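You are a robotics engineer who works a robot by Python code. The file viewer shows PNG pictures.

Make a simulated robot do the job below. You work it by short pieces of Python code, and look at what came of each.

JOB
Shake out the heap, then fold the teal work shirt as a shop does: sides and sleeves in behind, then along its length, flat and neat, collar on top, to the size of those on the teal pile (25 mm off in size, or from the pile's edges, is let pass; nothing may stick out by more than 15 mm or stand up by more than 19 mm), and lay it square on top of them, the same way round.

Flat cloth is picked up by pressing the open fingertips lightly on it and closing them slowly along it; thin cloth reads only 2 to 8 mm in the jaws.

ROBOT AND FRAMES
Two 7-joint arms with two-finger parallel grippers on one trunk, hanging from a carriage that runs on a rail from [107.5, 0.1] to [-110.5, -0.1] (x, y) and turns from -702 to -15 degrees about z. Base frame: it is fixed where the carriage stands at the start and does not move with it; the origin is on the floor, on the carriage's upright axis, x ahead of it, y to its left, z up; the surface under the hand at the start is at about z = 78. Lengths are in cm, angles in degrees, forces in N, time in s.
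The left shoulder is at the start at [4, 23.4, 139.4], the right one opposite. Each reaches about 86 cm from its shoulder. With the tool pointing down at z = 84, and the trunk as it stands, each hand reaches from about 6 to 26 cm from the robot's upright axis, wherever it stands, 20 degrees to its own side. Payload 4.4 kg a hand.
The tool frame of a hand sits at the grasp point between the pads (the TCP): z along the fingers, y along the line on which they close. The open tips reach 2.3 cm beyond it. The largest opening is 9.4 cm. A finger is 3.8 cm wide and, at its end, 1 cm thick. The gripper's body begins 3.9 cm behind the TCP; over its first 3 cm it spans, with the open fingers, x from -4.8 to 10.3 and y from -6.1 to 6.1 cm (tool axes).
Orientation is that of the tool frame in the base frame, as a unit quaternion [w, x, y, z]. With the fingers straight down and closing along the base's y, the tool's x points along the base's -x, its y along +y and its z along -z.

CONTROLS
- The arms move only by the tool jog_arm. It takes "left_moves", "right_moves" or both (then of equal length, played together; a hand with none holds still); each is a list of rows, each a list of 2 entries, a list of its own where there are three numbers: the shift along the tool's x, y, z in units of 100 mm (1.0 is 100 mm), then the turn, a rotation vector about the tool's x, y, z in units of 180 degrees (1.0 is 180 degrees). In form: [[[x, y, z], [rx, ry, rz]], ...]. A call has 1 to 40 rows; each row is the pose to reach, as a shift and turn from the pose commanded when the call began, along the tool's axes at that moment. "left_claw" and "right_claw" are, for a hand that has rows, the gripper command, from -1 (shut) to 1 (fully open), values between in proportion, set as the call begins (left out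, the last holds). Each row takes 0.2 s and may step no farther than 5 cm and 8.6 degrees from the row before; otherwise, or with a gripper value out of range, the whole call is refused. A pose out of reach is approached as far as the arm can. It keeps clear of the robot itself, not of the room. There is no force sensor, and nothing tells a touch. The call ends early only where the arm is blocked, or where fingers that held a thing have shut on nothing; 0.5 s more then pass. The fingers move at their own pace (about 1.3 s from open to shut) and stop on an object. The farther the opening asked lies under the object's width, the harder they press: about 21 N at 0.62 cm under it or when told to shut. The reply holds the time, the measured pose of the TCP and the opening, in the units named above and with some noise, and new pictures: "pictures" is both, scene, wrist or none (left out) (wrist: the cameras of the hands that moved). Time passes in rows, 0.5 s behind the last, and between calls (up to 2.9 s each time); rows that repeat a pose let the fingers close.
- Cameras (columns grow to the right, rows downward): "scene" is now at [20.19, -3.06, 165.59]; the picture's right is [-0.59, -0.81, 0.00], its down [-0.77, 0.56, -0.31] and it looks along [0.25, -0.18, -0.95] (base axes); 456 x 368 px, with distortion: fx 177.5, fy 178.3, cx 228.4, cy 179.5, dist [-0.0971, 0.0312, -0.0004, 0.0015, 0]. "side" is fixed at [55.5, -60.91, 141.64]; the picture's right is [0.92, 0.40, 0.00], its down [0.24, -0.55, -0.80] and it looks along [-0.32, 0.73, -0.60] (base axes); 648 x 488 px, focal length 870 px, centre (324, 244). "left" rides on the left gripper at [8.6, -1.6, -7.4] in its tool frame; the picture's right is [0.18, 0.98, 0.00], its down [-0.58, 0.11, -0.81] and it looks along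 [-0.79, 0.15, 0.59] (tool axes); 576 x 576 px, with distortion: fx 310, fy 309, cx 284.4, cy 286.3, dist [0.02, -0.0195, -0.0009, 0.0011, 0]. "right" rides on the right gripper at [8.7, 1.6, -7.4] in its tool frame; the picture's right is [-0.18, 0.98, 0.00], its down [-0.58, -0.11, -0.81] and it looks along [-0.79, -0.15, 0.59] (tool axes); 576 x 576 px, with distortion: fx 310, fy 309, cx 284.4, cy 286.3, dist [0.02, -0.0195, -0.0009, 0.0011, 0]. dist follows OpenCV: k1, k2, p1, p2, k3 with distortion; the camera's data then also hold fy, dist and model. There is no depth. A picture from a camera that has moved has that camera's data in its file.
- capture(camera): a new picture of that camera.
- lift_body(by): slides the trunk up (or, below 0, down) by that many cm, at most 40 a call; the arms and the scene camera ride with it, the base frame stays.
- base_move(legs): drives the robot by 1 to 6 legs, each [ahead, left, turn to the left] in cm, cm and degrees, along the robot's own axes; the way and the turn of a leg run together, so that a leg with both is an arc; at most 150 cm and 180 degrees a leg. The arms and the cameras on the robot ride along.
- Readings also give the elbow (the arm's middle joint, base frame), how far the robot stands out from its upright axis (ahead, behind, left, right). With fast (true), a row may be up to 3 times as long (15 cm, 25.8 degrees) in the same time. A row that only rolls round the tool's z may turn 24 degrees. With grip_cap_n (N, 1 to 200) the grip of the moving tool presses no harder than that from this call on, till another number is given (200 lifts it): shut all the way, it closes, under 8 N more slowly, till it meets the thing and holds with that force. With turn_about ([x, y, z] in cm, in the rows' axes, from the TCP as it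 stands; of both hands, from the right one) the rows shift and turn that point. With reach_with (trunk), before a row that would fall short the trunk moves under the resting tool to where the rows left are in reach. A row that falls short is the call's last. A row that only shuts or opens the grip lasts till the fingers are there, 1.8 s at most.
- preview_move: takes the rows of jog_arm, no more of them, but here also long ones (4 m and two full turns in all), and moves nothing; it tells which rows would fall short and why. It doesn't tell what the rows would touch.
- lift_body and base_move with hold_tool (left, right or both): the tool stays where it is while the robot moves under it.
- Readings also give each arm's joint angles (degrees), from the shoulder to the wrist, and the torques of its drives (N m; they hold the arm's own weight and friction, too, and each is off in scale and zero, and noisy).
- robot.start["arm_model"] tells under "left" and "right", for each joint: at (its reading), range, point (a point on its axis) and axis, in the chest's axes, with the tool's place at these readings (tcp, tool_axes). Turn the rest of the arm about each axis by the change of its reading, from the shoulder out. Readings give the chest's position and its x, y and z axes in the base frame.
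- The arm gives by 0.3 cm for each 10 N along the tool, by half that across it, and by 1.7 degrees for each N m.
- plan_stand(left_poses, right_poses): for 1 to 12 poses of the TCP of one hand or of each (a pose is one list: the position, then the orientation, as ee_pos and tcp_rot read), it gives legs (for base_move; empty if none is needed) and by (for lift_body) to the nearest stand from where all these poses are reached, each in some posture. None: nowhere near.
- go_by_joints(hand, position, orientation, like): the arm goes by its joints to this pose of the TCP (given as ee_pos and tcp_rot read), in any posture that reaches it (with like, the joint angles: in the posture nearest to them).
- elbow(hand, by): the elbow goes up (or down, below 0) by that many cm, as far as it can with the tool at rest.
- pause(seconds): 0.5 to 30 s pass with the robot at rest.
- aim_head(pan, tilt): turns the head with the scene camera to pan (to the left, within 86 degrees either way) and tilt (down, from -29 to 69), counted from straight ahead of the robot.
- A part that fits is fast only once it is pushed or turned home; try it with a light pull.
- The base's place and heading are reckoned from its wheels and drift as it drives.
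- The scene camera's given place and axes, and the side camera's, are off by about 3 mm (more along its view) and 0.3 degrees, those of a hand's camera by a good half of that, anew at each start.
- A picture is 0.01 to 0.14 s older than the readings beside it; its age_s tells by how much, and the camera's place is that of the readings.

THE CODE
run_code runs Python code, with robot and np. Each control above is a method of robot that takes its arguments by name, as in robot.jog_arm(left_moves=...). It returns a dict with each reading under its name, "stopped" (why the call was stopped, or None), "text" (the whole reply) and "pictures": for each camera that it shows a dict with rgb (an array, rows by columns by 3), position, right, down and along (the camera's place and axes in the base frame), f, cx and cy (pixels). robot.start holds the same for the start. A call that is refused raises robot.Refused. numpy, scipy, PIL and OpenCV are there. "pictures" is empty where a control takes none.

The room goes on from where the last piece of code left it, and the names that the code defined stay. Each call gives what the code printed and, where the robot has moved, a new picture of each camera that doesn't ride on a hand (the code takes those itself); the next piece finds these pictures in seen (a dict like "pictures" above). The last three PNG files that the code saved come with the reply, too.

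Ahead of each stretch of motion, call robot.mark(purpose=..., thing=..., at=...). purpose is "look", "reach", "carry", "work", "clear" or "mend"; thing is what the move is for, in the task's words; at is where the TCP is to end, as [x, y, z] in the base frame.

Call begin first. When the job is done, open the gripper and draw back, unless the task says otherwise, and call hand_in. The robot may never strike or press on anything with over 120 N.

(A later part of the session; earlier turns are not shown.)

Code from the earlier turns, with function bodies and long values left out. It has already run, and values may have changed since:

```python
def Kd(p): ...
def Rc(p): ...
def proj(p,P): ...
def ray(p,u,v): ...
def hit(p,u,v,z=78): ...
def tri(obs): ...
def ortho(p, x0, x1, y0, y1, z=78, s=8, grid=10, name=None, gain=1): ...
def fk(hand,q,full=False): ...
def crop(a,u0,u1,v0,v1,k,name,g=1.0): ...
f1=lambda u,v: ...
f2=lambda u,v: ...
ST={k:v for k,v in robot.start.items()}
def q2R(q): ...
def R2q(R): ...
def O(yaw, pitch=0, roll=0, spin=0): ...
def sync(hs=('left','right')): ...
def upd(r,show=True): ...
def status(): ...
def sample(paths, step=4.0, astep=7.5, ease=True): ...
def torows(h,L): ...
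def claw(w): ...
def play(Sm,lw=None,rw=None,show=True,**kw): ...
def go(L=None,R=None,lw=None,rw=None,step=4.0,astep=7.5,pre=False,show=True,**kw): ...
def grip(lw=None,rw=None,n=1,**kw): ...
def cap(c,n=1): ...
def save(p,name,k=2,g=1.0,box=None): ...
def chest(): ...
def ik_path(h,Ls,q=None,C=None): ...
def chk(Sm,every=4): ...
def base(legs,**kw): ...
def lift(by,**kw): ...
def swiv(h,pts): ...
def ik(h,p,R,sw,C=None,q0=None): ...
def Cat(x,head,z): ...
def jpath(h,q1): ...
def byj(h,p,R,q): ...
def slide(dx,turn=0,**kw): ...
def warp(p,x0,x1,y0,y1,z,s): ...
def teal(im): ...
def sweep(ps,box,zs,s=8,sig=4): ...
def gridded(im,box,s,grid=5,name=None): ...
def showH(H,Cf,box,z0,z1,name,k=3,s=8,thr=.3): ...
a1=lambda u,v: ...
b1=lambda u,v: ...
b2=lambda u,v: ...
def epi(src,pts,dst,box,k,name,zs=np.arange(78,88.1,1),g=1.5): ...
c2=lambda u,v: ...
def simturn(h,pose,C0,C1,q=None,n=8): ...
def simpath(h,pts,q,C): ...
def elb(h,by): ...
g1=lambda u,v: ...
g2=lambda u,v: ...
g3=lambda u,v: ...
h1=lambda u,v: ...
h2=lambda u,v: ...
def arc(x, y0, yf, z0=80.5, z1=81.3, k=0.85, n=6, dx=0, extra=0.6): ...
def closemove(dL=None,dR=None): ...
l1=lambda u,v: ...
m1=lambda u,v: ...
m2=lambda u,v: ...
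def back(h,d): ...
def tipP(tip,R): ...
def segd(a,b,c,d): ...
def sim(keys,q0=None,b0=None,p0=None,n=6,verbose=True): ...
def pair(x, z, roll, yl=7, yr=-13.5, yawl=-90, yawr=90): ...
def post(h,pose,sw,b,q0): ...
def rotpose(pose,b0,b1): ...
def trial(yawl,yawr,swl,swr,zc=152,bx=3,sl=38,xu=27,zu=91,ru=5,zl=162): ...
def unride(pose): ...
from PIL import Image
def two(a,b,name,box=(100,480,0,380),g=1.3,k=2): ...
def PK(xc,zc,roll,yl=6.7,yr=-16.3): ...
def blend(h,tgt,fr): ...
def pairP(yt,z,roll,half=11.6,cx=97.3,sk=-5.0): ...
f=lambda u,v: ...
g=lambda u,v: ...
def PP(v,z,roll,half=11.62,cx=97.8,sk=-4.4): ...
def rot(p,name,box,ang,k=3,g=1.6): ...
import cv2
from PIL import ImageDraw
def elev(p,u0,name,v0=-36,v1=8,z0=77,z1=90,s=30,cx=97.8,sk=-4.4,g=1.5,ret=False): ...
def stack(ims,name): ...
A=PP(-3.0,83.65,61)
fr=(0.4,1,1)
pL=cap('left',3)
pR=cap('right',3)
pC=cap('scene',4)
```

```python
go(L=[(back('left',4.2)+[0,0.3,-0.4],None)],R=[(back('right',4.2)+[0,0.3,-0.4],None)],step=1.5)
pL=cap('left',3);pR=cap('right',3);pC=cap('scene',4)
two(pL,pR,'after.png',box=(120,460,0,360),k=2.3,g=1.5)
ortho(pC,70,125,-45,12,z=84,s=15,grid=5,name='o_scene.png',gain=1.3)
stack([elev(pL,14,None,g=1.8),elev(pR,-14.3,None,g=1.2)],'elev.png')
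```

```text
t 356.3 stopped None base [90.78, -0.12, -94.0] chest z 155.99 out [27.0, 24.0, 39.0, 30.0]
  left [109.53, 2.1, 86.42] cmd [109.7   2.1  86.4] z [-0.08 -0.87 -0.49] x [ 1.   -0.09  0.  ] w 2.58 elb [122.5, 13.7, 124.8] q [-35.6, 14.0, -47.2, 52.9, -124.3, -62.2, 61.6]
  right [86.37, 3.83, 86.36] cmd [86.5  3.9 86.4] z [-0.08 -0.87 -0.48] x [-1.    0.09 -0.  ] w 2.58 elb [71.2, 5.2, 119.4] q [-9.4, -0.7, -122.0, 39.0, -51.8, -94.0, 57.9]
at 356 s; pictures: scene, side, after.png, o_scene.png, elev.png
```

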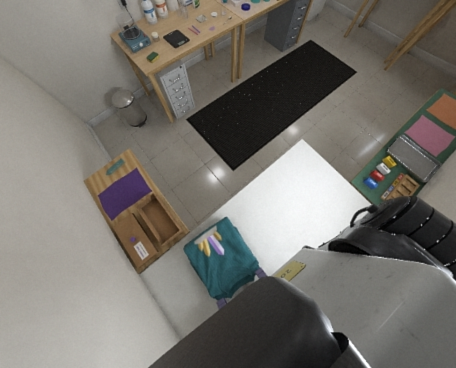

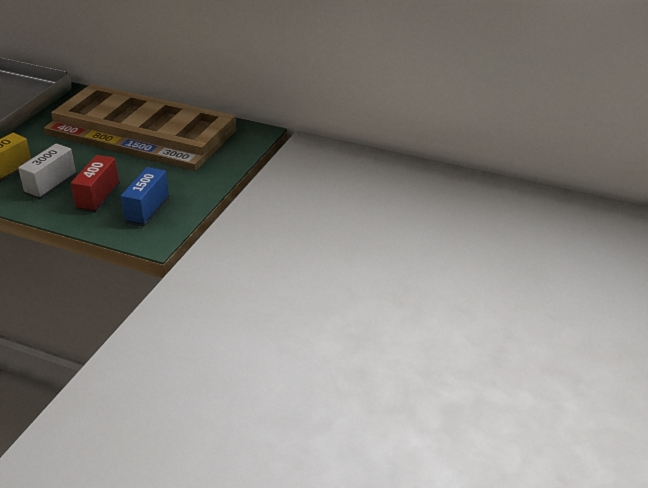

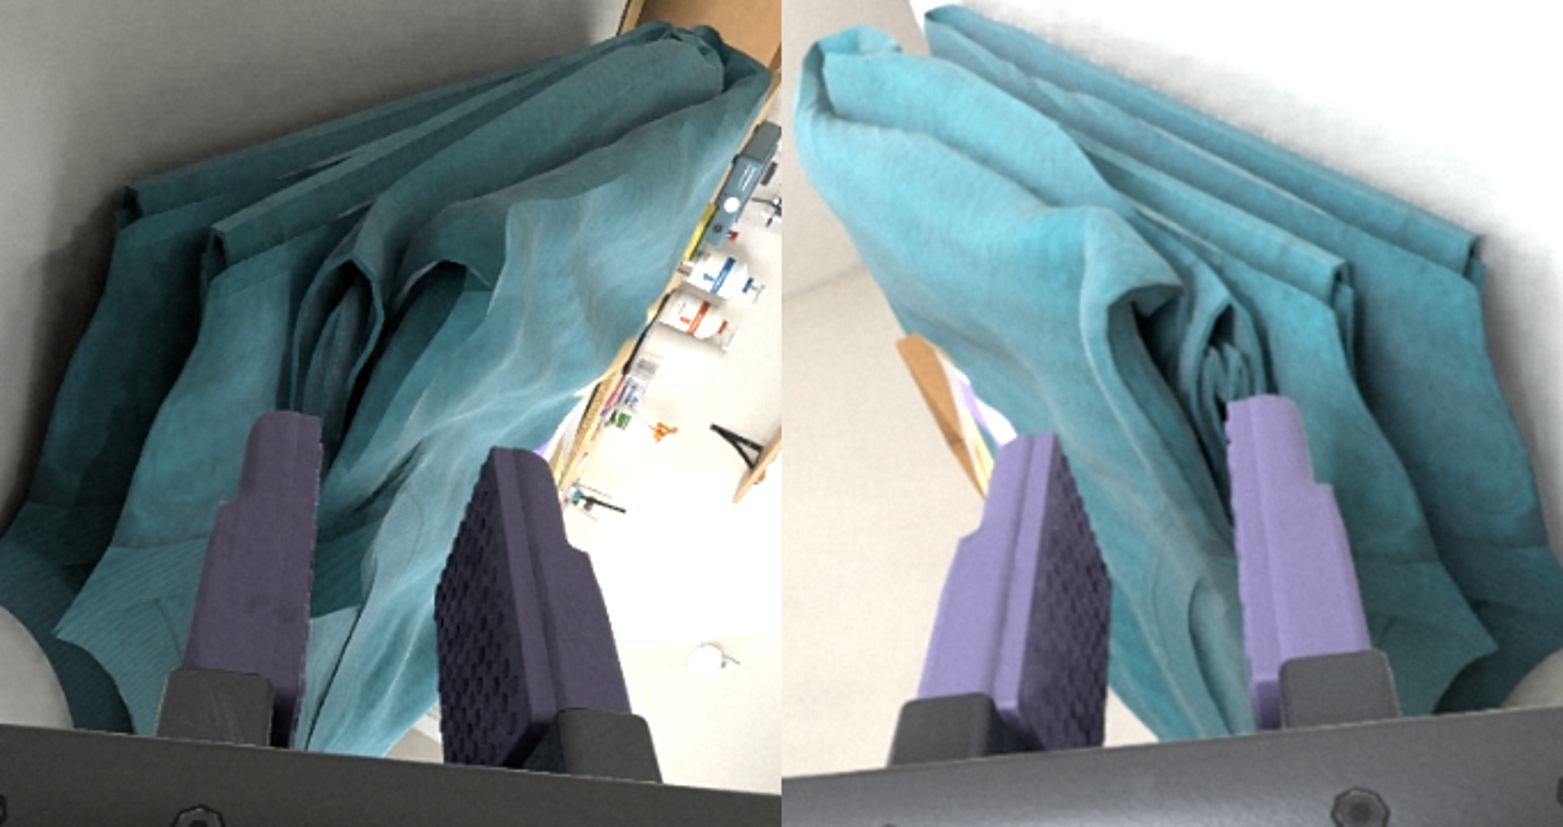

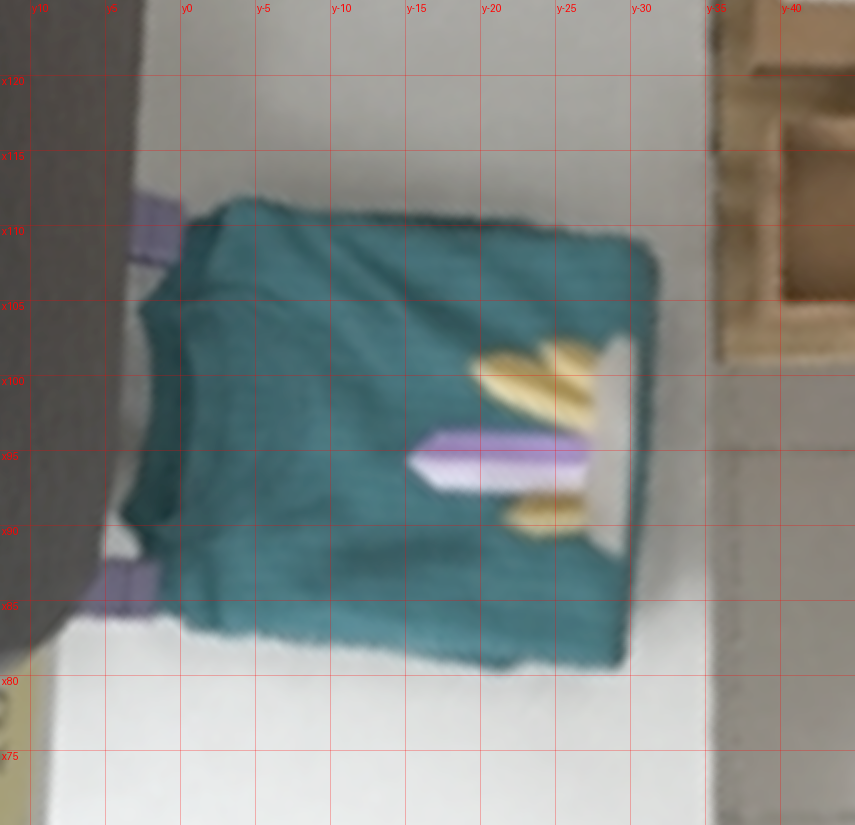

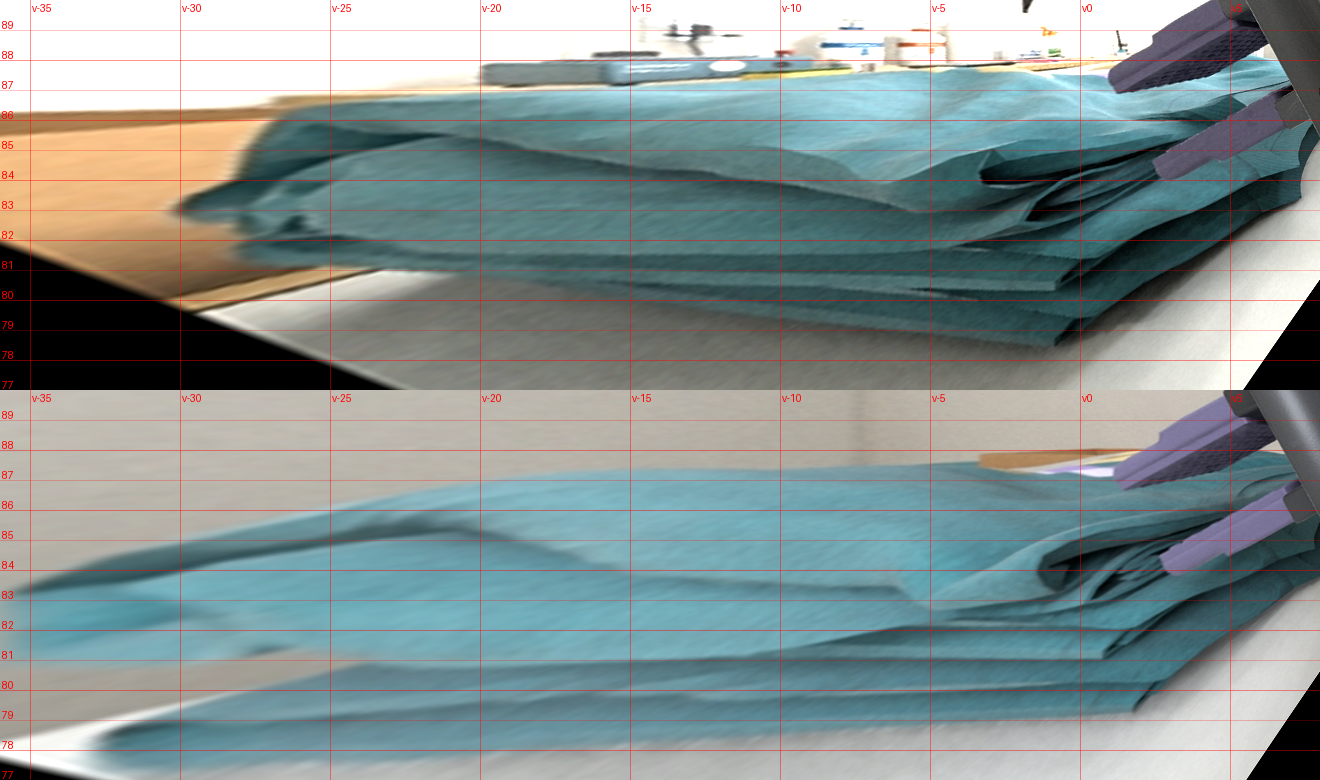

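```python
L5=cap('left',6);R5=cap('right',6);C5=cap('scene',8)
ortho(C5,78,116,-12,8,z=83.8,s=26,grid=2,name='o_scene.png',gain=1.7)
save(L5,'left.png',k=5,box=(190,390,70,330),g=1.9);save(R5,'right.png',k=5,box=(190,390,70,330),g=1.3)
```

```text
at 356 s; pictures: o_scene.png, left.png, right.png
```

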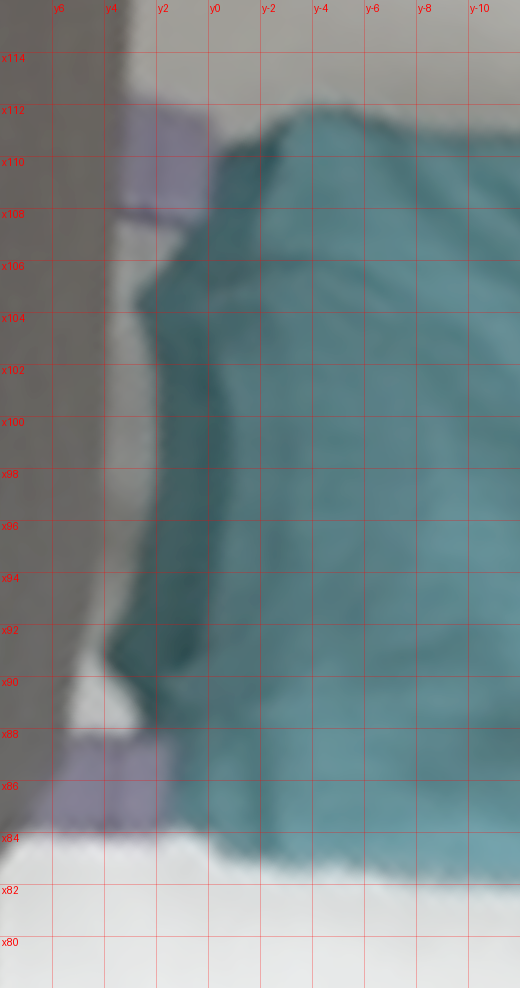

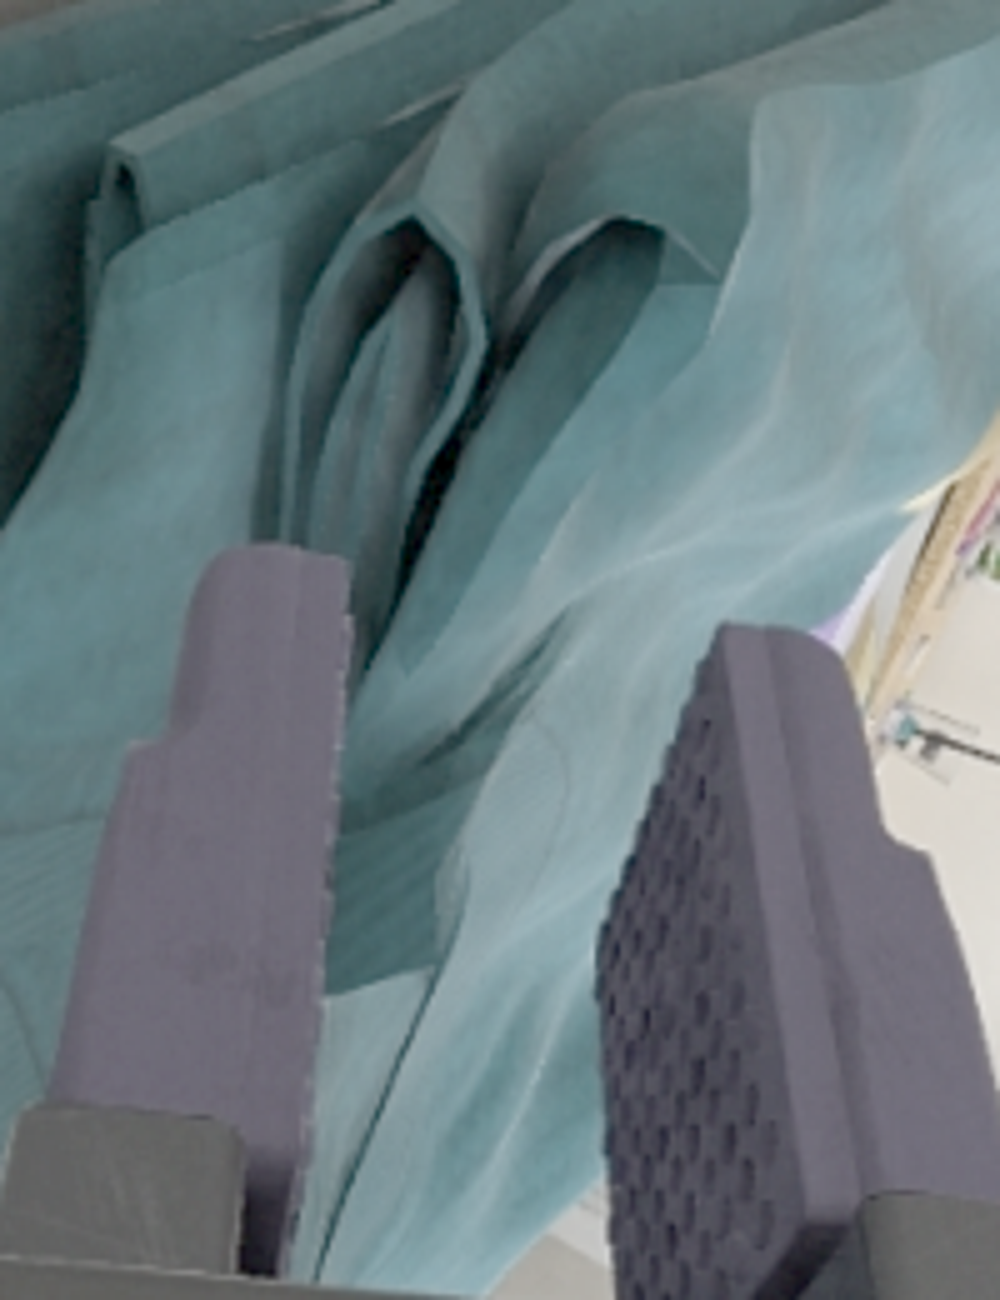

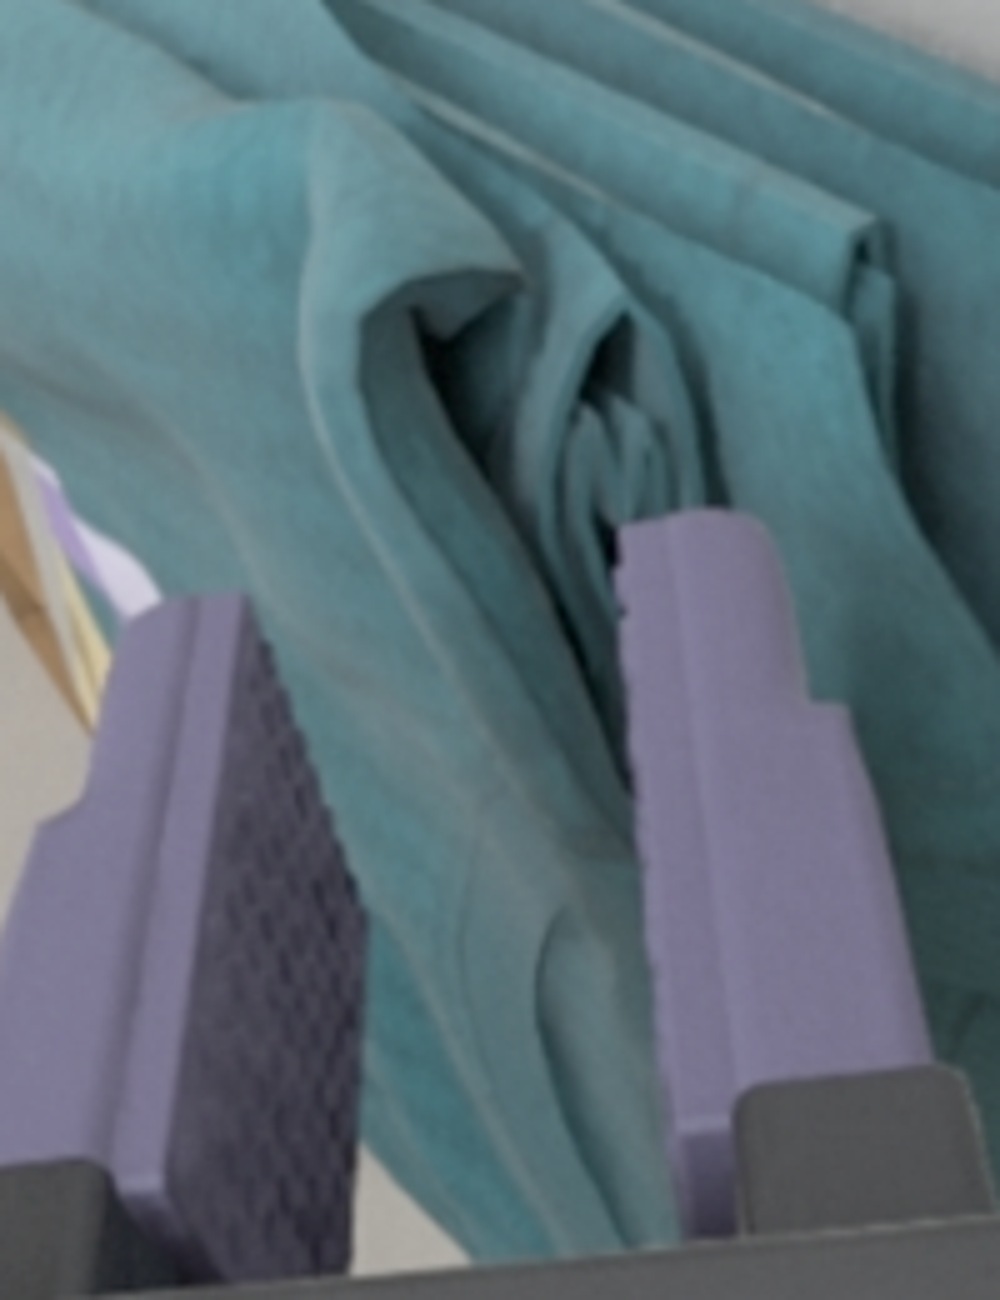

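```python
SK=-4.4;CX=97.8
U=np.array([np.cos(np.radians(SK)),np.sin(np.radians(SK)),0]);W=np.array([-U[1],U[0],0]);C0=np.array([CX,0,0])
def topile(P): 
    P=np.array(P,float);return np.round([ (P-C0)@U,(P-C0)@W,P[2]],1)
def onU(p,px,py,u0):
    a=np.array(p['position'],float);b=np.array(hit(p,px,py,a[2]-1.0),float) ;d=b-a
    o=ray(p,px,py)
    d=np.array(o[1] if isinstance(o,tuple) else o,float)
    t=(u0-(a-C0)@U)/(d@U);return topile(a+t*d)
c=lambda x,y:(190+x/5,70+y/5)
print('cams',topile(L5['position']),topile(R5['position']))
for nm,pts in dict(hem=[(415,210),(485,340),(420,490),(390,620)],sh_low=[(620,218),(500,390),(440,520),(380,670)],sh_top=[(720,280),(650,400),(570,500),(410,670)],neck=[(435,965),(460,790)]).items():
    for q in pts: print('L',nm,q,[onU(L5,*c(*q),u)[1:].tolist() for u in (14,13,11.6,10,8.5,7)])
for nm,pts in dict(hem=[(620,300),(545,440),(560,570),(620,700)],sh_low=[(520,280),(420,330),(520,520),(630,790)],sh_top=[(360,330),(380,430),(470,600),(600,830)]).items():
    for q in pts: print('R',nm,q,[onU(R5,*c(*q),-u)[1:].tolist() for u in (14.5,13,11.6,10,8.5,7)])
```

```text
cams [20.3 10.1 88.6] [-20.1  10.4  88.5]
L hem (415, 210) [[-1.9, 82.7], [-3.8, 81.7], [-6.4, 80.4], [-9.5, 78.9], [-12.3, 77.5], [-15.2, 76.0]]
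L hem (485, 340) [[-0.6, 84.1], [-2.3, 83.3], [-4.7, 82.3], [-7.4, 81.1], [-9.9, 80.1], [-12.4, 79.0]]
L hem (420, 490) [[1.4, 84.7], [0.0, 84.0], [-1.9, 83.1], [-4.1, 82.1], [-6.1, 81.2], [-8.2, 80.2]]
L hem (390, 620) [[2.7, 85.2], [1.6, 84.7], [-0.1, 83.9], [-1.9, 83.0], [-3.7, 82.2], [-5.4, 81.4]]
L sh_low (620, 218) [[-3.2, 84.0], [-5.3, 83.2], [-8.2, 82.2], [-11.6, 81.0], [-14.8, 79.9], [-17.9, 78.8]]
L sh_low (500, 390) [[-0.1, 84.5], [-1.7, 83.8], [-3.9, 82.9], [-6.5, 81.8], [-8.9, 80.8], [-11.3, 79.8]]
L sh_low (440, 520) [[1.6, 84.9], [0.3, 84.3], [-1.6, 83.5], [-3.8, 82.6], [-5.8, 81.7], [-7.8, 80.8]]
L sh_low (380, 670) [[3.2, 85.4], [2.1, 84.9], [0.6, 84.2], [-1.2, 83.3], [-2.8, 82.6], [-4.5, 81.8]]
L sh_top (720, 280) [[-2.9, 85.1], [-5.0, 84.5], [-7.9, 83.7], [-11.2, 82.8], [-14.3, 81.9], [-17.4, 81.1]]
L sh_top (650, 400) [[-0.8, 85.4], [-2.6, 84.9], [-5.0, 84.2], [-7.7, 83.3], [-10.3, 82.6], [-12.9, 81.8]]
L sh_top (570, 500) [[0.8, 85.5], [-0.7, 85.0], [-2.8, 84.3], [-5.1, 83.5], [-7.4, 82.8], [-9.6, 82.0]]
L sh_top (410, 670) [[3.1, 85.5], [1.9, 85.1], [0.4, 84.4], [-1.4, 83.6], [-3.1, 82.8], [-4.7, 82.1]]
L neck (435, 965) [[5.0, 86.9], [4.2, 86.6], [3.1, 86.2], [1.8, 85.7], [0.6, 85.3], [-0.6, 84.9]]
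L neck (460, 790) [[3.8, 86.3], [2.8, 85.9], [1.4, 85.4], [-0.2, 84.8], [-1.7, 84.3], [-3.2, 83.7]]
R hem (620, 300) [[0.6, 83.2], [-2.0, 81.7], [-4.5, 80.4], [-7.3, 78.9], [-9.9, 77.4], [-12.6, 76.0]]
R hem (545, 440) [[1.7, 84.5], [-0.6, 83.4], [-2.8, 82.4], [-5.2, 81.2], [-7.6, 80.1], [-9.9, 79.0]]
R hem (560, 570) [[3.0, 85.1], [1.0, 84.2], [-0.8, 83.4], [-2.9, 82.4], [-4.9, 81.5], [-6.9, 80.6]]
R hem (620, 700) [[4.3, 85.5], [2.6, 84.7], [1.1, 83.9], [-0.6, 83.0], [-2.3, 82.2], [-3.9, 81.4]]
R sh_low (520, 280) [[-0.3, 83.5], [-3.1, 82.2], [-5.8, 80.9], [-8.8, 79.5], [-11.7, 78.2], [-14.6, 76.8]]
R sh_low (420, 330) [[-0.2, 84.4], [-3.1, 83.3], [-5.8, 82.3], [-8.8, 81.1], [-11.6, 80.0], [-14.5, 78.9]]
R sh_low (520, 520) [[2.4, 85.0], [0.2, 84.1], [-1.8, 83.2], [-4.0, 82.2], [-6.2, 81.3], [-8.3, 80.4]]
R sh_low (630, 790) [[4.9, 85.8], [3.5, 85.1], [2.1, 84.4], [0.5, 83.7], [-0.9, 82.9], [-2.4, 82.2]]
R sh_top (360, 330) [[-0.6, 84.7], [-3.6, 83.7], [-6.3, 82.7], [-9.5, 81.7], [-12.4, 80.6], [-15.4, 79.6]]
R sh_top (380, 430) [[0.7, 85.2], [-1.8, 84.3], [-4.3, 83.5], [-7.0, 82.6], [-9.6, 81.7], [-12.2, 80.8]]
R sh_top (470, 600) [[2.9, 85.7], [0.9, 84.9], [-1.0, 84.2], [-3.2, 83.4], [-5.2, 82.6], [-7.2, 81.9]]
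R sh_top (600, 830) [[5.1, 86.1], [3.7, 85.5], [2.3, 84.8], [0.8, 84.1], [-0.6, 83.5], [-2.1, 82.8]]
at 356 s; pictures: none, as the robot has not moved
```

```python
def HP(side,u,v,z,roll,toe=0,pitch=0):
    # tip pose in pile frame; roll>0: fingers toward the folded end; toe>0: fingers point inward
    P=C0+u*U+v*W+[0,0,z]
    R=O(180+SK-toe,pitch,roll) if side=='left' else O(SK+toe,pitch,-roll)
    return tipP(P,R)
t=HP('left',9,2,87,45,12);print(t[1].apply([0,0,1]));t=HP('right',-9,2,87,45,12);print(t[1].apply([0,0,1]))
print(HP('left',9,2,87,0,0,15)[1].apply([0,0,1]))
robot.mark(purpose='mend',thing='top half of the teal work shirt, taken at the collar to draw it taut',at=[106,1,86])
A=HP('left',9.6,2.8,88,40,10);B=HP('right',-9.6,2.8,88,40,10)
Sm=sample({'left':[A],'right':[B]},step=2,astep=6);chk(Sm);play(Sm,lw=4,rw=4)
L6=cap('left',6);R6=cap('right',6)
save(L6,'left.png',k=3,box=(100,480,0,360),g=1.7);save(R6,'right.png',k=3,box=(100,480,0,360),g=1.4)
```

```text
[-0.19964556 -0.67833742 -0.70710678]
[ 0.09351939 -0.70089523 -0.70710678]
[-0.25805624  0.01985635 -0.96592583]
left max elbow y 19.3 max err 0.02 end q [ -49.   18.  -36.   81. -107.  -30.   29.] elbow [126.1  19.3 130.4]
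right max elbow y 4.3 max err 0.04 end q [  -1.   10. -123.   73.  -42.  -86.   36.] elbow [ 63.6   0.1 118.7]
t 357.8 stopped None base [90.78, -0.12, -94.0] chest z 156.0 out [27.0, 30.0, 41.0, 36.0]
  left [107.77, 3.45, 89.73] cmd [108.    3.5  89.8] z [-0.16 -0.62 -0.77] x [ 0.97 -0.25  0.  ] w 3.99 elb [125.5, 19.6, 130.4] q [-49.4, 17.3, -34.6, 81.2, -107.9, -29.7, 29.0]
  right [88.17, 4.97, 89.76] cmd [88.3  5.  89.8] z [ 0.07 -0.64 -0.77] x [-1.  -0.1 -0. ] w 3.95 elb [63.6, -0.2, 118.7] q [-0.1, 10.3, -124.4, 73.4, -41.5, -86.6, 36.1]
at 358 s; pictures: scene, side, left.png, right.png
```

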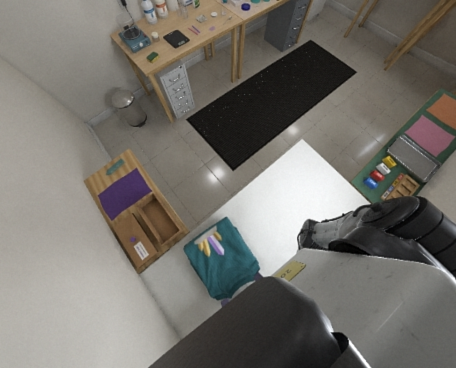

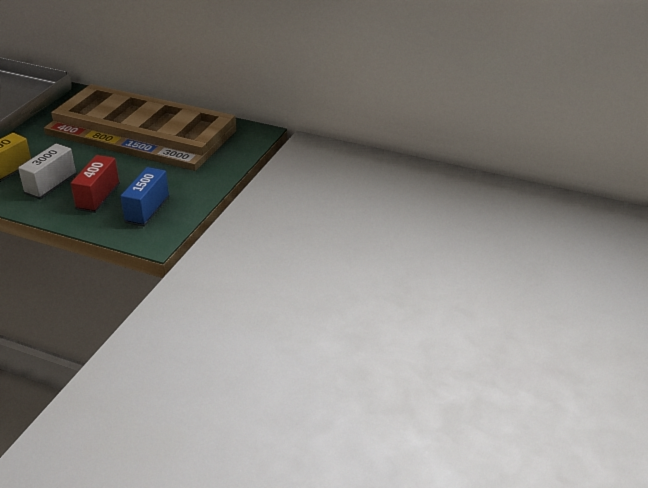

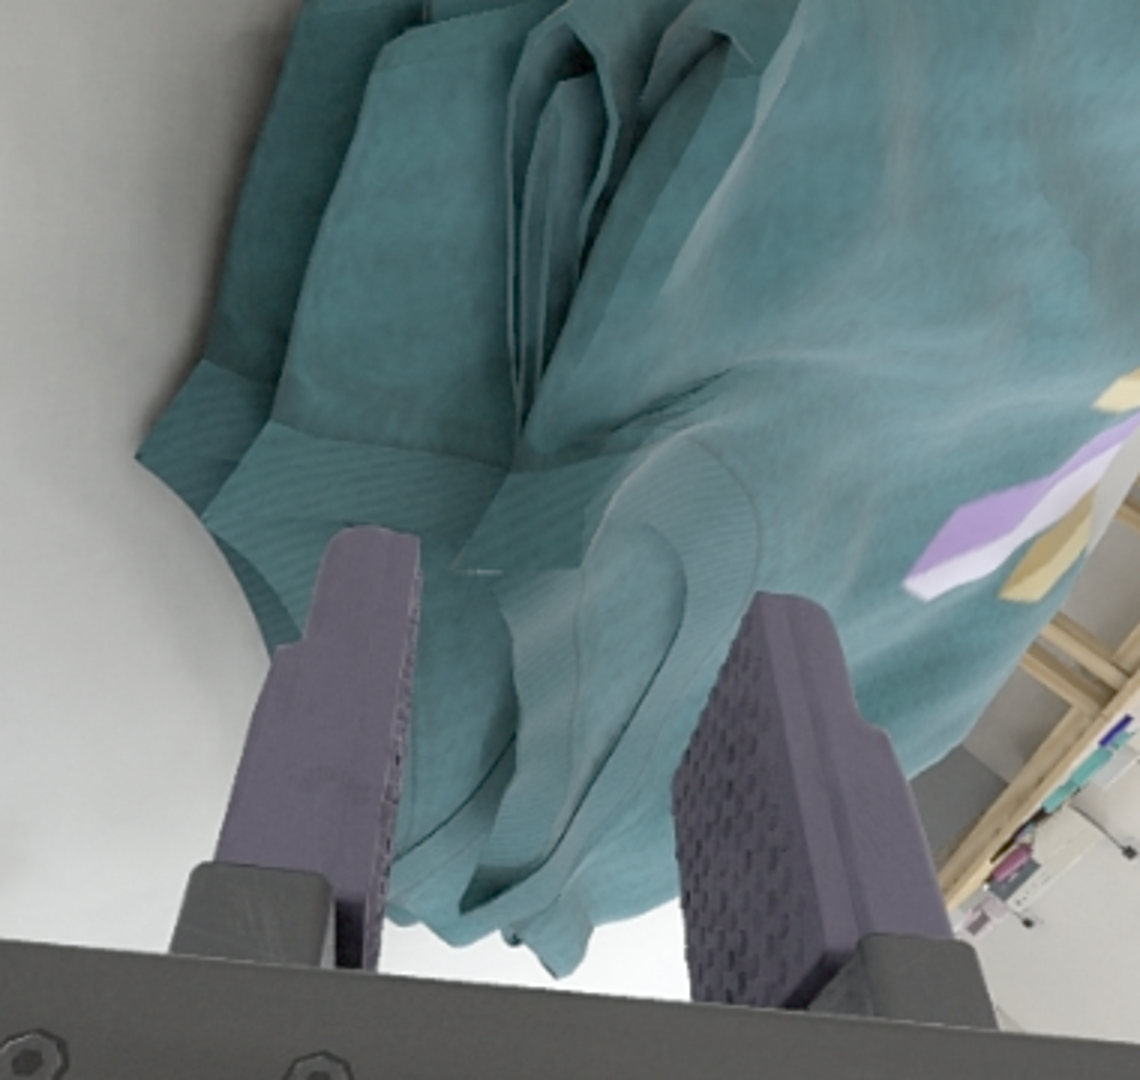

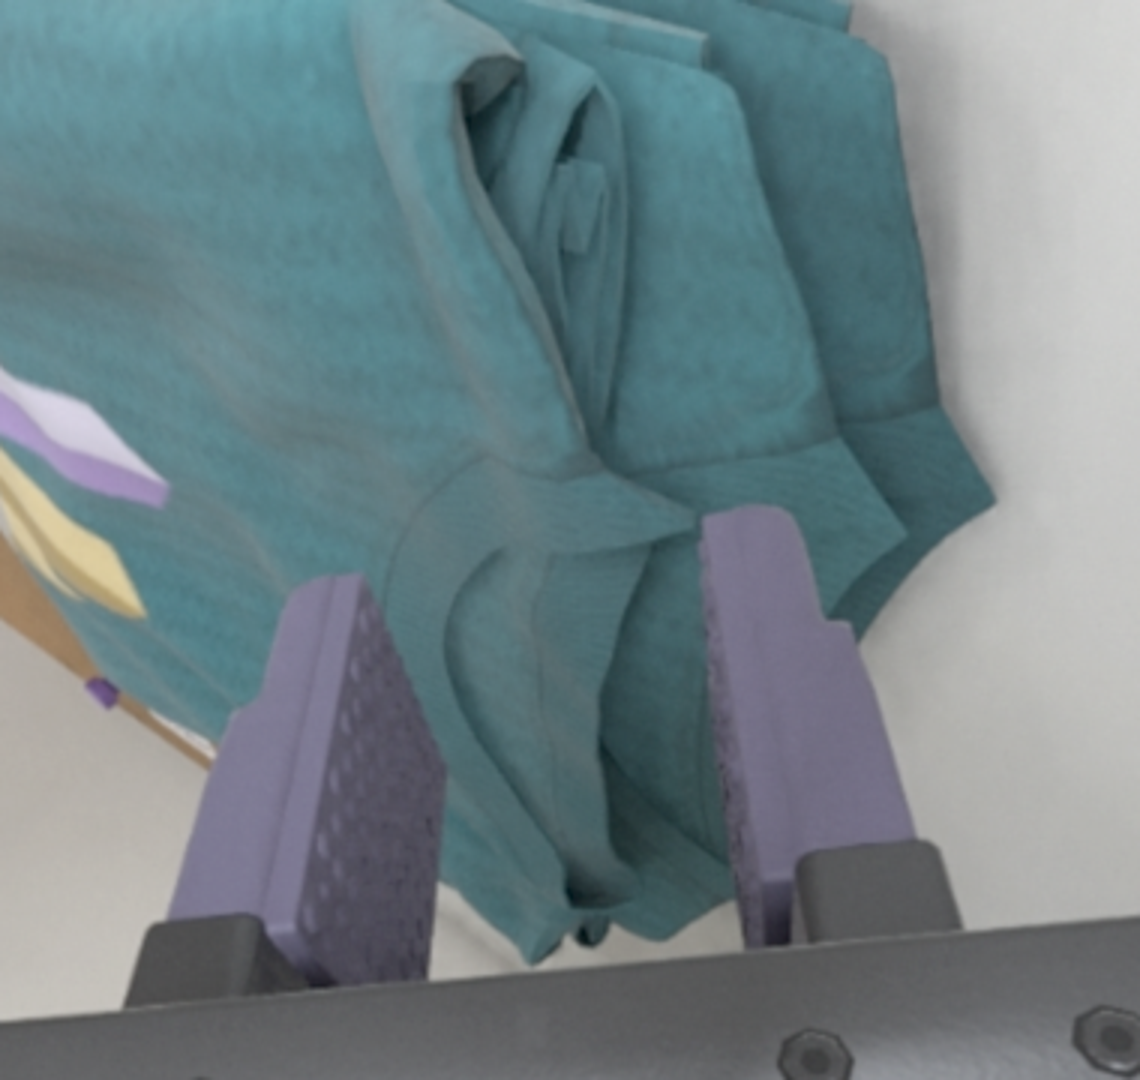

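```python
d6=lambda x,y:(100+x/3,y/3)
def T(name,obs):
    P,e=tri(obs);print(name,topile(P),np.round(e,2))
T('L neck',[(L6,*d6(455,572)),(R6,*d6(640,905))])
T('R neck',[(R6,*d6(697,520)),(L6,*d6(462,912))])
T('purple',[(L6,*d6(905,582)),(R6,*d6(170,487))])
T('yellow tip +u',[(L6,*d6(1095,403)),(R6,*d6(145,615))])
T('L hem corner',[(L5,*c(415,210)),(L6,*d6(572,28))])
T('L sh corner',[(L5,*c(720,280)),(L6,*d6(755,72))])
T('L sh corner2',[(L6,*d6(755,72)),(R6,*d6(535,962))])
T('L rib kink',[(L5,*c(435,965)),(L6,*d6(582,568))])
T('R hem corner',[(R5,*c(620,300)),(R6,*d6(592,75))])
T('R sh corner',[(R5,*c(520,280)),(R6,*d6(522,62))])
T('pile L neck',[(L6,*d6(202,518)),(R6,*d6(735,890))])
T('pile R neck',[(R6,*d6(907,535)),(L6,*d6(385,915))])
T('pile R sh corner',[(R5,*c(845,318)),(R6,*d6(730,88))])
T('pile L sh corner',[(L5,*c(110,258)),(L6,*d6(382,48))])
for nm,p,q in (('L junction',L6,(512,470)),('R junction',R6,(605,465))):
    print(nm,[topile(hit(p,*d6(*q),z)).tolist() for z in (82.5,83,83.5,84)])
```

```text
L neck [ 6.9  1.3 83.3] [0.14 0.14]
R neck [-7.8  1.4 82.7] [0.21 0.21]
purple [ -1.7 -15.3  84.5] [0.18 0.18]
yellow tip +u [  4.1 -18.4  86. ] [0.05 0.05]
L hem corner [14.2 -1.5 82.9] [0. 0.]
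L sh corner [14.2 -2.5 85.2] [0.02 0.02]
L sh corner2 [14.2 -2.5 84.9] [0.22 0.22]
L rib kink [ 7.1 -0.6 84.9] [0.06 0.06]
R hem corner [-13.7  -0.8  82.4] [0.04 0.04]
R sh corner [-13.9  -1.6  82.9] [0.06 0.06]
pile L neck [ 7.6  3.8 80.5] [0.57 0.57]
pile R neck [-7.8  4.  81.2] [0.82 0.82]
pile R sh corner [-13.5   0.6  81.2] [0.01 0.01]
pile L sh corner [13.9  0.4 81.3] [0. 0.]
L junction [[7.6, -0.9, 82.5], [8.1, -0.5, 83.0], [8.6, -0.1, 83.5], [9.1, 0.3, 84.0]]
R junction [[-7.9, -0.6, 82.5], [-8.4, -0.2, 83.0], [-8.9, 0.2, 83.5], [-9.3, 0.6, 84.0]]
at 358 s; pictures: none, as the robot has not moved
```

```python
for nm,p,qs,zs in (('L bottom',L6,[(508,150),(515,400)],(81.6,82)),('L mid',L6,[(540,150),(535,380)],(82.2,82.6)),('L top',L6,[(612,120),(583,260)],(83,83.5)),
                ('R bottom',R6,[(622,150),(605,420)],(81.6,82)),('R mid',R6,[(600,200),(590,400)],(82.2,82.6)),('R top',R6,[(555,170),(565,330)],(83,83.5))):
    print(nm,[[topile(hit(p,*d6(*q),z)).tolist() for z in zs] for q in qs])
RO=64
def LOW(side,u,v,z,w,roll=RO,toe=14):
    # place the LOWER pad's tip edge at (u,v,z) for opening w
    p,R=HP(side,u,v,z,roll,toe);y=R.apply([0,1,0]);y=y*np.sign(y[2])
    return (np.array(p)+y*w/2,R)
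K=[dict(n='pre',L=LOW('left',8.2,3.6,82.6,4),R=LOW('right',-8.6,3.6,82.6,4)),
   dict(n='in',L=LOW('left',7.4,0.2,82.1,4),R=LOW('right',-7.9,0.3,82.05,4)),
   dict(n='pull',L=HP('left',7.5,2.3,85,RO,14),R=HP('right',-8,2.3,85,RO,14)),
   dict(n='down',L=HP('left',7.5,2.5,82.8,RO,14),R=HP('right',-8,2.5,82.8,RO,14))]
_=sim(K)
```

```text
L bottom [[[12.4, -1.5, 81.6], [12.6, -1.2, 82.0]], [[8.3, -1.7, 81.6], [8.6, -1.4, 82.0]]]
L mid [[[12.6, -1.6, 82.2], [12.8, -1.3, 82.6]], [[9.0, -1.6, 82.2], [9.3, -1.3, 82.6]]]
L top [[[13.1, -2.2, 83.0], [13.4, -1.8, 83.5]], [[11.3, -1.9, 83.0], [11.7, -1.4, 83.5]]]
R bottom [[[-12.6, -0.9, 81.6], [-12.8, -0.6, 82.0]], [[-8.0, -1.3, 81.6], [-8.4, -1.0, 82.0]]]
R mid [[[-12.2, -0.9, 82.2], [-12.4, -0.6, 82.6]], [[-8.8, -1.2, 82.2], [-9.2, -0.8, 82.6]]]
R top [[[-12.8, -1.1, 83.0], [-13.1, -0.6, 83.5]], [[-10.5, -1.0, 83.0], [-10.9, -0.6, 83.5]]]
pre      d  17 |l err0.0 E[120, 12, 123] ymax18 xmax126 m20(q1) q[-31, 12, -54, 41, -133, -67, 65] |r err0.0 E[75, 8, 121] ymax8 xmax75 m15(q2) q[-14, -8, -131, 20, -58, -86, 61]
in       d  16 |l err0.0 E[121, 11, 123] ymax11 xmax121 m31(q5) q[-29, 12, -53, 44, -132, -63, 64] |r err0.0 E[75, 5, 120] ymax8 xmax75 m15(q2) q[-10, -7, -130, 24, -57, -85, 59]
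pull     d  16 |l err0.0 E[121, 12, 124] ymax12 xmax121 m31(q5) q[-32, 13, -54, 45, -133, -65, 63] |r err0.0 E[74, 7, 120] ymax7 xmax75 m16(q2) q[-12, -6, -130, 27, -57, -88, 58]
down     d  17 |l err0.0 E[117, 10, 122] ymax12 xmax121 m28(q4) q[-28, 8, -55, 30, -134, -70, 70] |r err1.0 E[79, 10, 122] ymax10 xmax79 m4(q4) q[-18, -13, -130, 6, -59, -80, 67]
at 358 s; pictures: none, as the robot has not moved
```

```python
lift(-3)
Lp=[LOW('left',8.2,3.6,82.6,4),LOW('left',7.4,0.2,82.1,4)];Rp=[LOW('right',-8.6,3.6,82.6,4),LOW('right',-7.9,0.3,82.05,4)]
Sm=sample({'left':Lp,'right':Rp},step=1.5,astep=6);chk(Sm);play(Sm)
pL=cap('left',3);pR=cap('right',3)
two(pL,pR,'after.png',box=(130,450,40,360),k=2.4,g=1.6)
```

```text
t 358.8 stopped None base [90.78, -0.12, -94.0] chest z 153.05 out [27.0, 30.0, 41.0, 36.0]
  left [107.83, 3.44, 86.74] cmd [107.8   3.4  86.7] z [-0.16 -0.62 -0.77] x [ 0.97 -0.25 -0.  ] w 3.99 elb [125.6, 19.6, 127.5] q [-49.4, 17.4, -34.5, 81.2, -108.1, -29.3, 29.5]
  right [88.19, 4.92, 86.75] cmd [88.2  4.9 86.8] z [ 0.07 -0.64 -0.77] x [-1.  -0.1 -0. ] w 3.95 elb [63.7, -0.3, 115.7] q [0.0, 10.1, -124.6, 73.2, -41.4, -86.7, 36.4]
left max elbow y 18.7 max err 0.02 end q [ -34.   16.  -51.   58. -131.  -58.   58.] elbow [123.8  12.9 121.7]
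right max elbow y 4.4 max err 0.05 end q [  -4.    0. -129.   46.  -57.  -92.   49.] elbow [ 70.1   2.3 115.8]
t 360.8 stopped None base [90.78, -0.12, -94.0] chest z 153.0 out [27.0, 23.0, 40.0, 31.0]
  left [105.83, 1.06, 85.04] cmd [105.6   0.8  84.9] z [-0.28 -0.85 -0.44] x [ 0.95 -0.31  0.01] w 3.84 elb [124.0, 12.9, 121.7] q [-34.5, 16.7, -51.9, 57.9, -130.1, -58.8, 56.7]
  right [89.66, 2.41, 84.89] cmd [89.7  2.1 84.9] z [ 0.14 -0.89 -0.44] x [-0.99 -0.16  0.01] w 3.95 elb [69.2, 3.7, 115.9] q [-6.9, 2.2, -121.6, 46.3, -63.5, -89.7, 46.6]
at 361 s; pictures: scene, side, after.png
```

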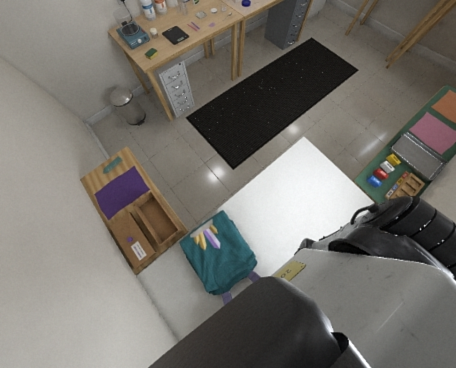

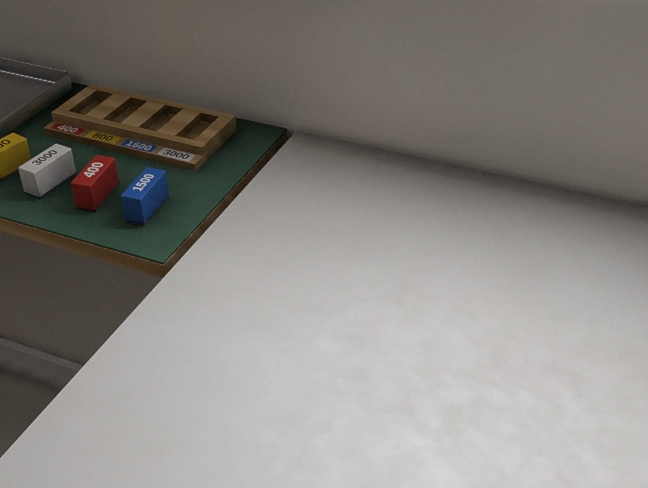

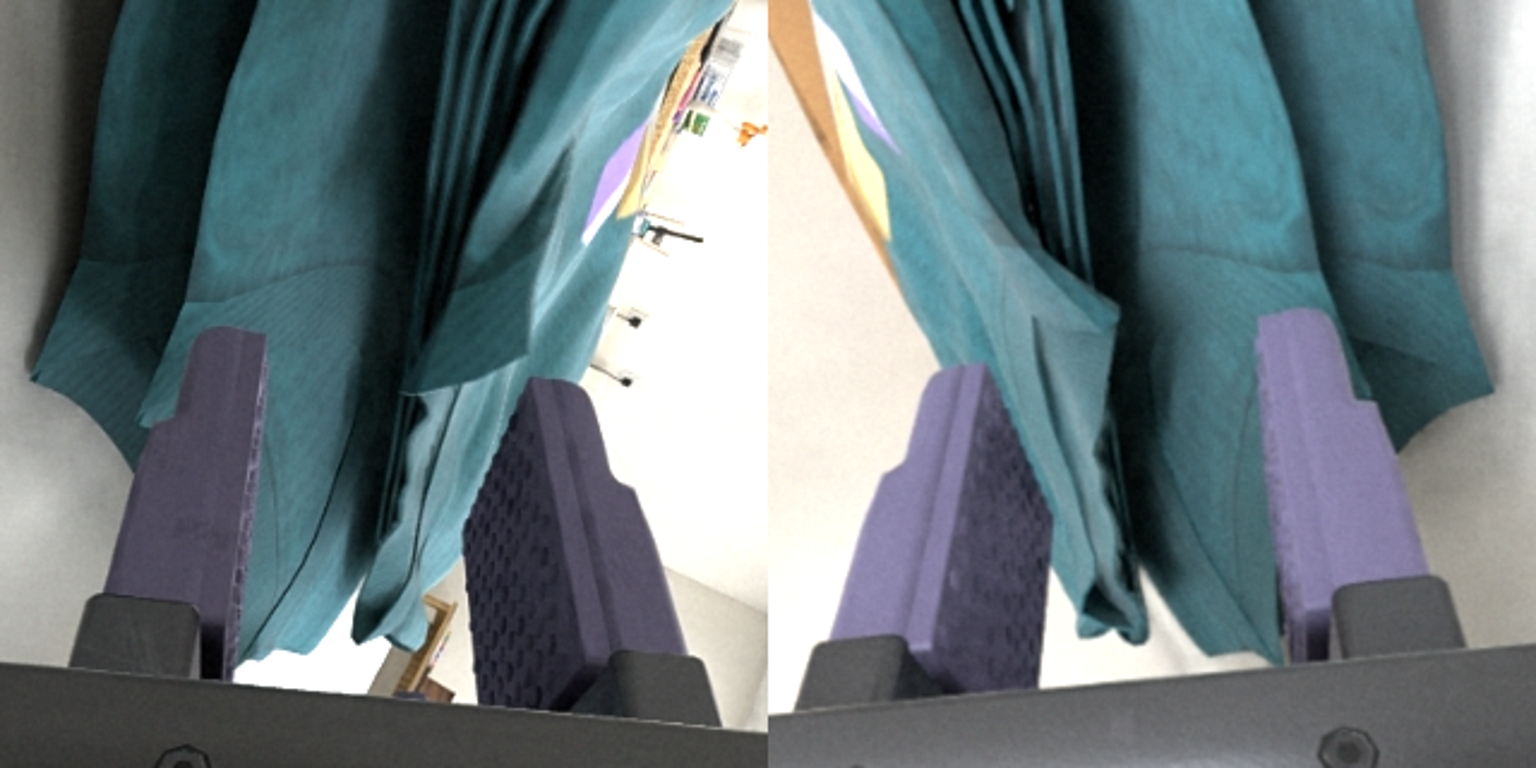

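```python
C7=cap('scene',6)
ortho(C7,70,125,-45,12,z=84,s=15,grid=5,name='o_scene.png',gain=1.3)
L7=pL;R7=pR
e7=lambda x,y:(130+x/2.4,40+y/2.4)
e7r=lambda x,y:(130+(x-768)/2.4,40+y/2.4)
T('L neck',[(L7,*e7(402,392)),(R7,*e7r(1120,630))])
T('R neck',[(R7,*e7r(1118,318)),(L7,*e7(356,640))])
T('purple',[(L7,*e7(583,243)),(R7,*e7r(900,152))])
print('pile L neck',[topile(hit(L7,*e7(140,422),z)).tolist() for z in (80.3,80.8,81.3)])
print('lower L neck',[topile(hit(L7,*e7(32,380),z)).tolist() for z in (78.3,78.8,79.3)],[topile(hit(L6,*d6(137,458),z)).tolist() for z in (78.3,78.8,79.3)])
print('lower R neck',[topile(hit(R7,*e7r(1492,392),z)).tolist() for z in (78.3,78.8,79.3)],[topile(hit(R6,*d6(995,500),z)).tolist() for z in (78.3,78.8,79.3)])
print(ST['left_joint torques'],ST['right_joint torques'])
```

```text
L neck [ 6.3 -2.6 84.1] [0.37 0.37]
R neck [-8.2 -2.4 83.3] [0.19 0.19]
purple [ -1.9 -18.6  84.1] [0.26 0.26]
pile L neck [[7.1, 1.1, 80.3], [8.0, 1.6, 80.8], [8.8, 2.0, 81.3]]
lower L neck [[7.3, 1.4, 78.3], [7.9, 1.7, 78.8], [8.5, 2.0, 79.3]] [[7.7, 4.6, 78.3], [8.1, 4.7, 78.8], [8.4, 4.8, 79.3]]
lower R neck [[-7.7, 2.0, 78.3], [-8.3, 2.3, 78.8], [-8.9, 2.6, 79.3]] [[-7.1, 5.4, 78.3], [-7.5, 5.5, 78.8], [-7.9, 5.6, 79.3]]
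[-7.18, -2.93, -2.69, 2.86, -0.72, 0.29, 0.14] [-4.02, -8.84, -0.98, 4.13, -0.86, 0.06, -0.02]
at 361 s; pictures: o_scene.png
```

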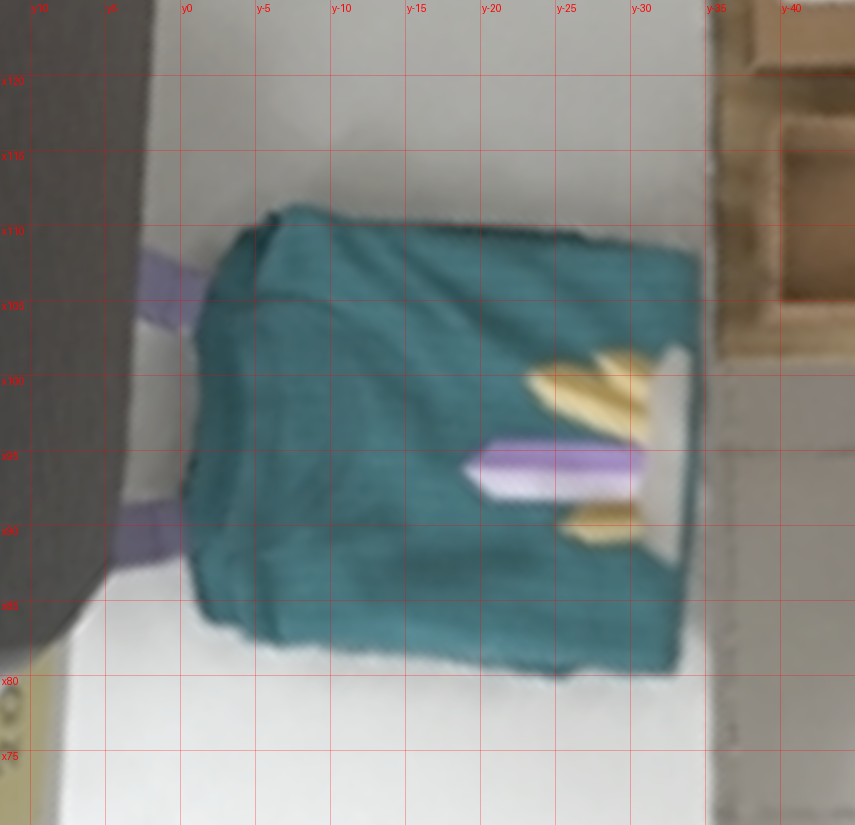

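```python
def frompile(u,v,z): return C0+u*U+v*W+np.array([0,0,z])
def onV(p,px,py,v0):
    a=np.array(p['position'],float);o=ray(p,px,py);d=np.array(o[1] if isinstance(o,tuple) else o,float)
    t=(v0-(a-C0)@W)/(d@W);return topile(a+t*d)
for nm,p,q in (('L neck',L7,e7(402,392)),('L kink',L7,e7(527,353)),('L junction',L7,e7(455,290)),('R neck',R7,e7r(1118,318)),('R junction',R7,e7r(1040,250))):
    print(nm,[onV(p,*q,v).tolist() for v in (-1.7,-2.0,-2.3,-3.3,-3.9)])
# triangulate with the earlier views, moved along with the pile
for dv in (3.2,3.4,3.6):
    sh=0.35*U+dv*W
    def moved(p):
        q=dict(p);q['position']=(np.array(p['position'])+sh).tolist();return q
    print(dv)
    T(' L neck',[(L6,*d6(455,572)),(moved(L7),*e7(402,392))])
    T(' R neck',[(R6,*d6(697,520)),(moved(R7),*e7r(1118,318))])
    T(' L kink',[(L6,*d6(582,568)),(moved(L7),*e7(527,353)),(L5,*c(435,965))])
    T(' purple',[(L6,*d6(905,582)),(R6,*d6(170,487)),(moved(L7),*e7(583,243)),(moved(R7),*e7r(900,152))])
    T(' lower L neck',[(L6,*d6(137,458)),(moved(L7),*e7(32,380))])
    T(' lower R neck',[(R6,*d6(995,500)),(moved(R7),*e7r(1492,392))])
```

```text
L neck [[7.3, -1.7, 84.0], [6.9, -2.0, 83.9], [6.5, -2.3, 83.8], [5.2, -3.3, 83.4], [4.4, -3.9, 83.2]]
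L kink [[9.3, -1.7, 85.9], [9.0, -2.0, 85.8], [8.7, -2.3, 85.8], [7.7, -3.3, 85.7], [7.1, -3.9, 85.6]]
L junction [[9.9, -1.7, 84.5], [9.6, -2.0, 84.5], [9.3, -2.3, 84.4], [8.4, -3.3, 84.1], [7.8, -3.9, 83.9]]
R neck [[-8.9, -1.7, 83.4], [-8.6, -2.0, 83.3], [-8.2, -2.3, 83.2], [-7.2, -3.3, 82.8], [-6.5, -3.9, 82.5]]
R junction [[-10.7, -1.7, 84.5], [-10.5, -2.0, 84.4], [-10.2, -2.3, 84.3], [-9.3, -3.3, 84.0], [-8.8, -3.9, 83.8]]
3.2
 L neck [ 7.6  1.5 84. ] [0.02 0.02]
 R neck [-9.   2.2 83.7] [0.18 0.18]
 L kink [ 8.   0.  85.5] [0.12 0.24 0.35]
 purple [ -1.6 -15.4  84.3] [0.37 0.02 0.11 0.43]
 lower L neck [ 7.7  4.6 78.3] [0.04 0.04]
 lower R neck [-7.3  5.3 78.3] [0.13 0.13]
3.4
 L neck [ 7.5  1.5 83.9] [0.05 0.05]
 R neck [-8.9  2.1 83.6] [0.11 0.11]
 L kink [ 7.9  0.  85.4] [0.11 0.23 0.32]
 purple [ -1.6 -15.3  84.3] [0.38 0.03 0.07 0.46]
 lower L neck [ 7.5  4.6 78.1] [0.12 0.12]
 lower R neck [-7.   5.3 78.1] [0.05 0.05]
3.6
 L neck [ 7.3  1.5 83.9] [0.13 0.13]
 R neck [-8.7  2.1 83.5] [0.05 0.05]
 L kink [ 7.8 -0.  85.4] [0.13 0.25 0.3 ]
 purple [ -1.6 -15.2  84.3] [0.4  0.09 0.09 0.5 ]
 lower L neck [ 7.3  4.6 77.9] [0.2 0.2]
 lower R neck [-6.7  5.3 77.8] [0.02 0.02]
at 361 s; pictures: none, as the robot has not moved
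```

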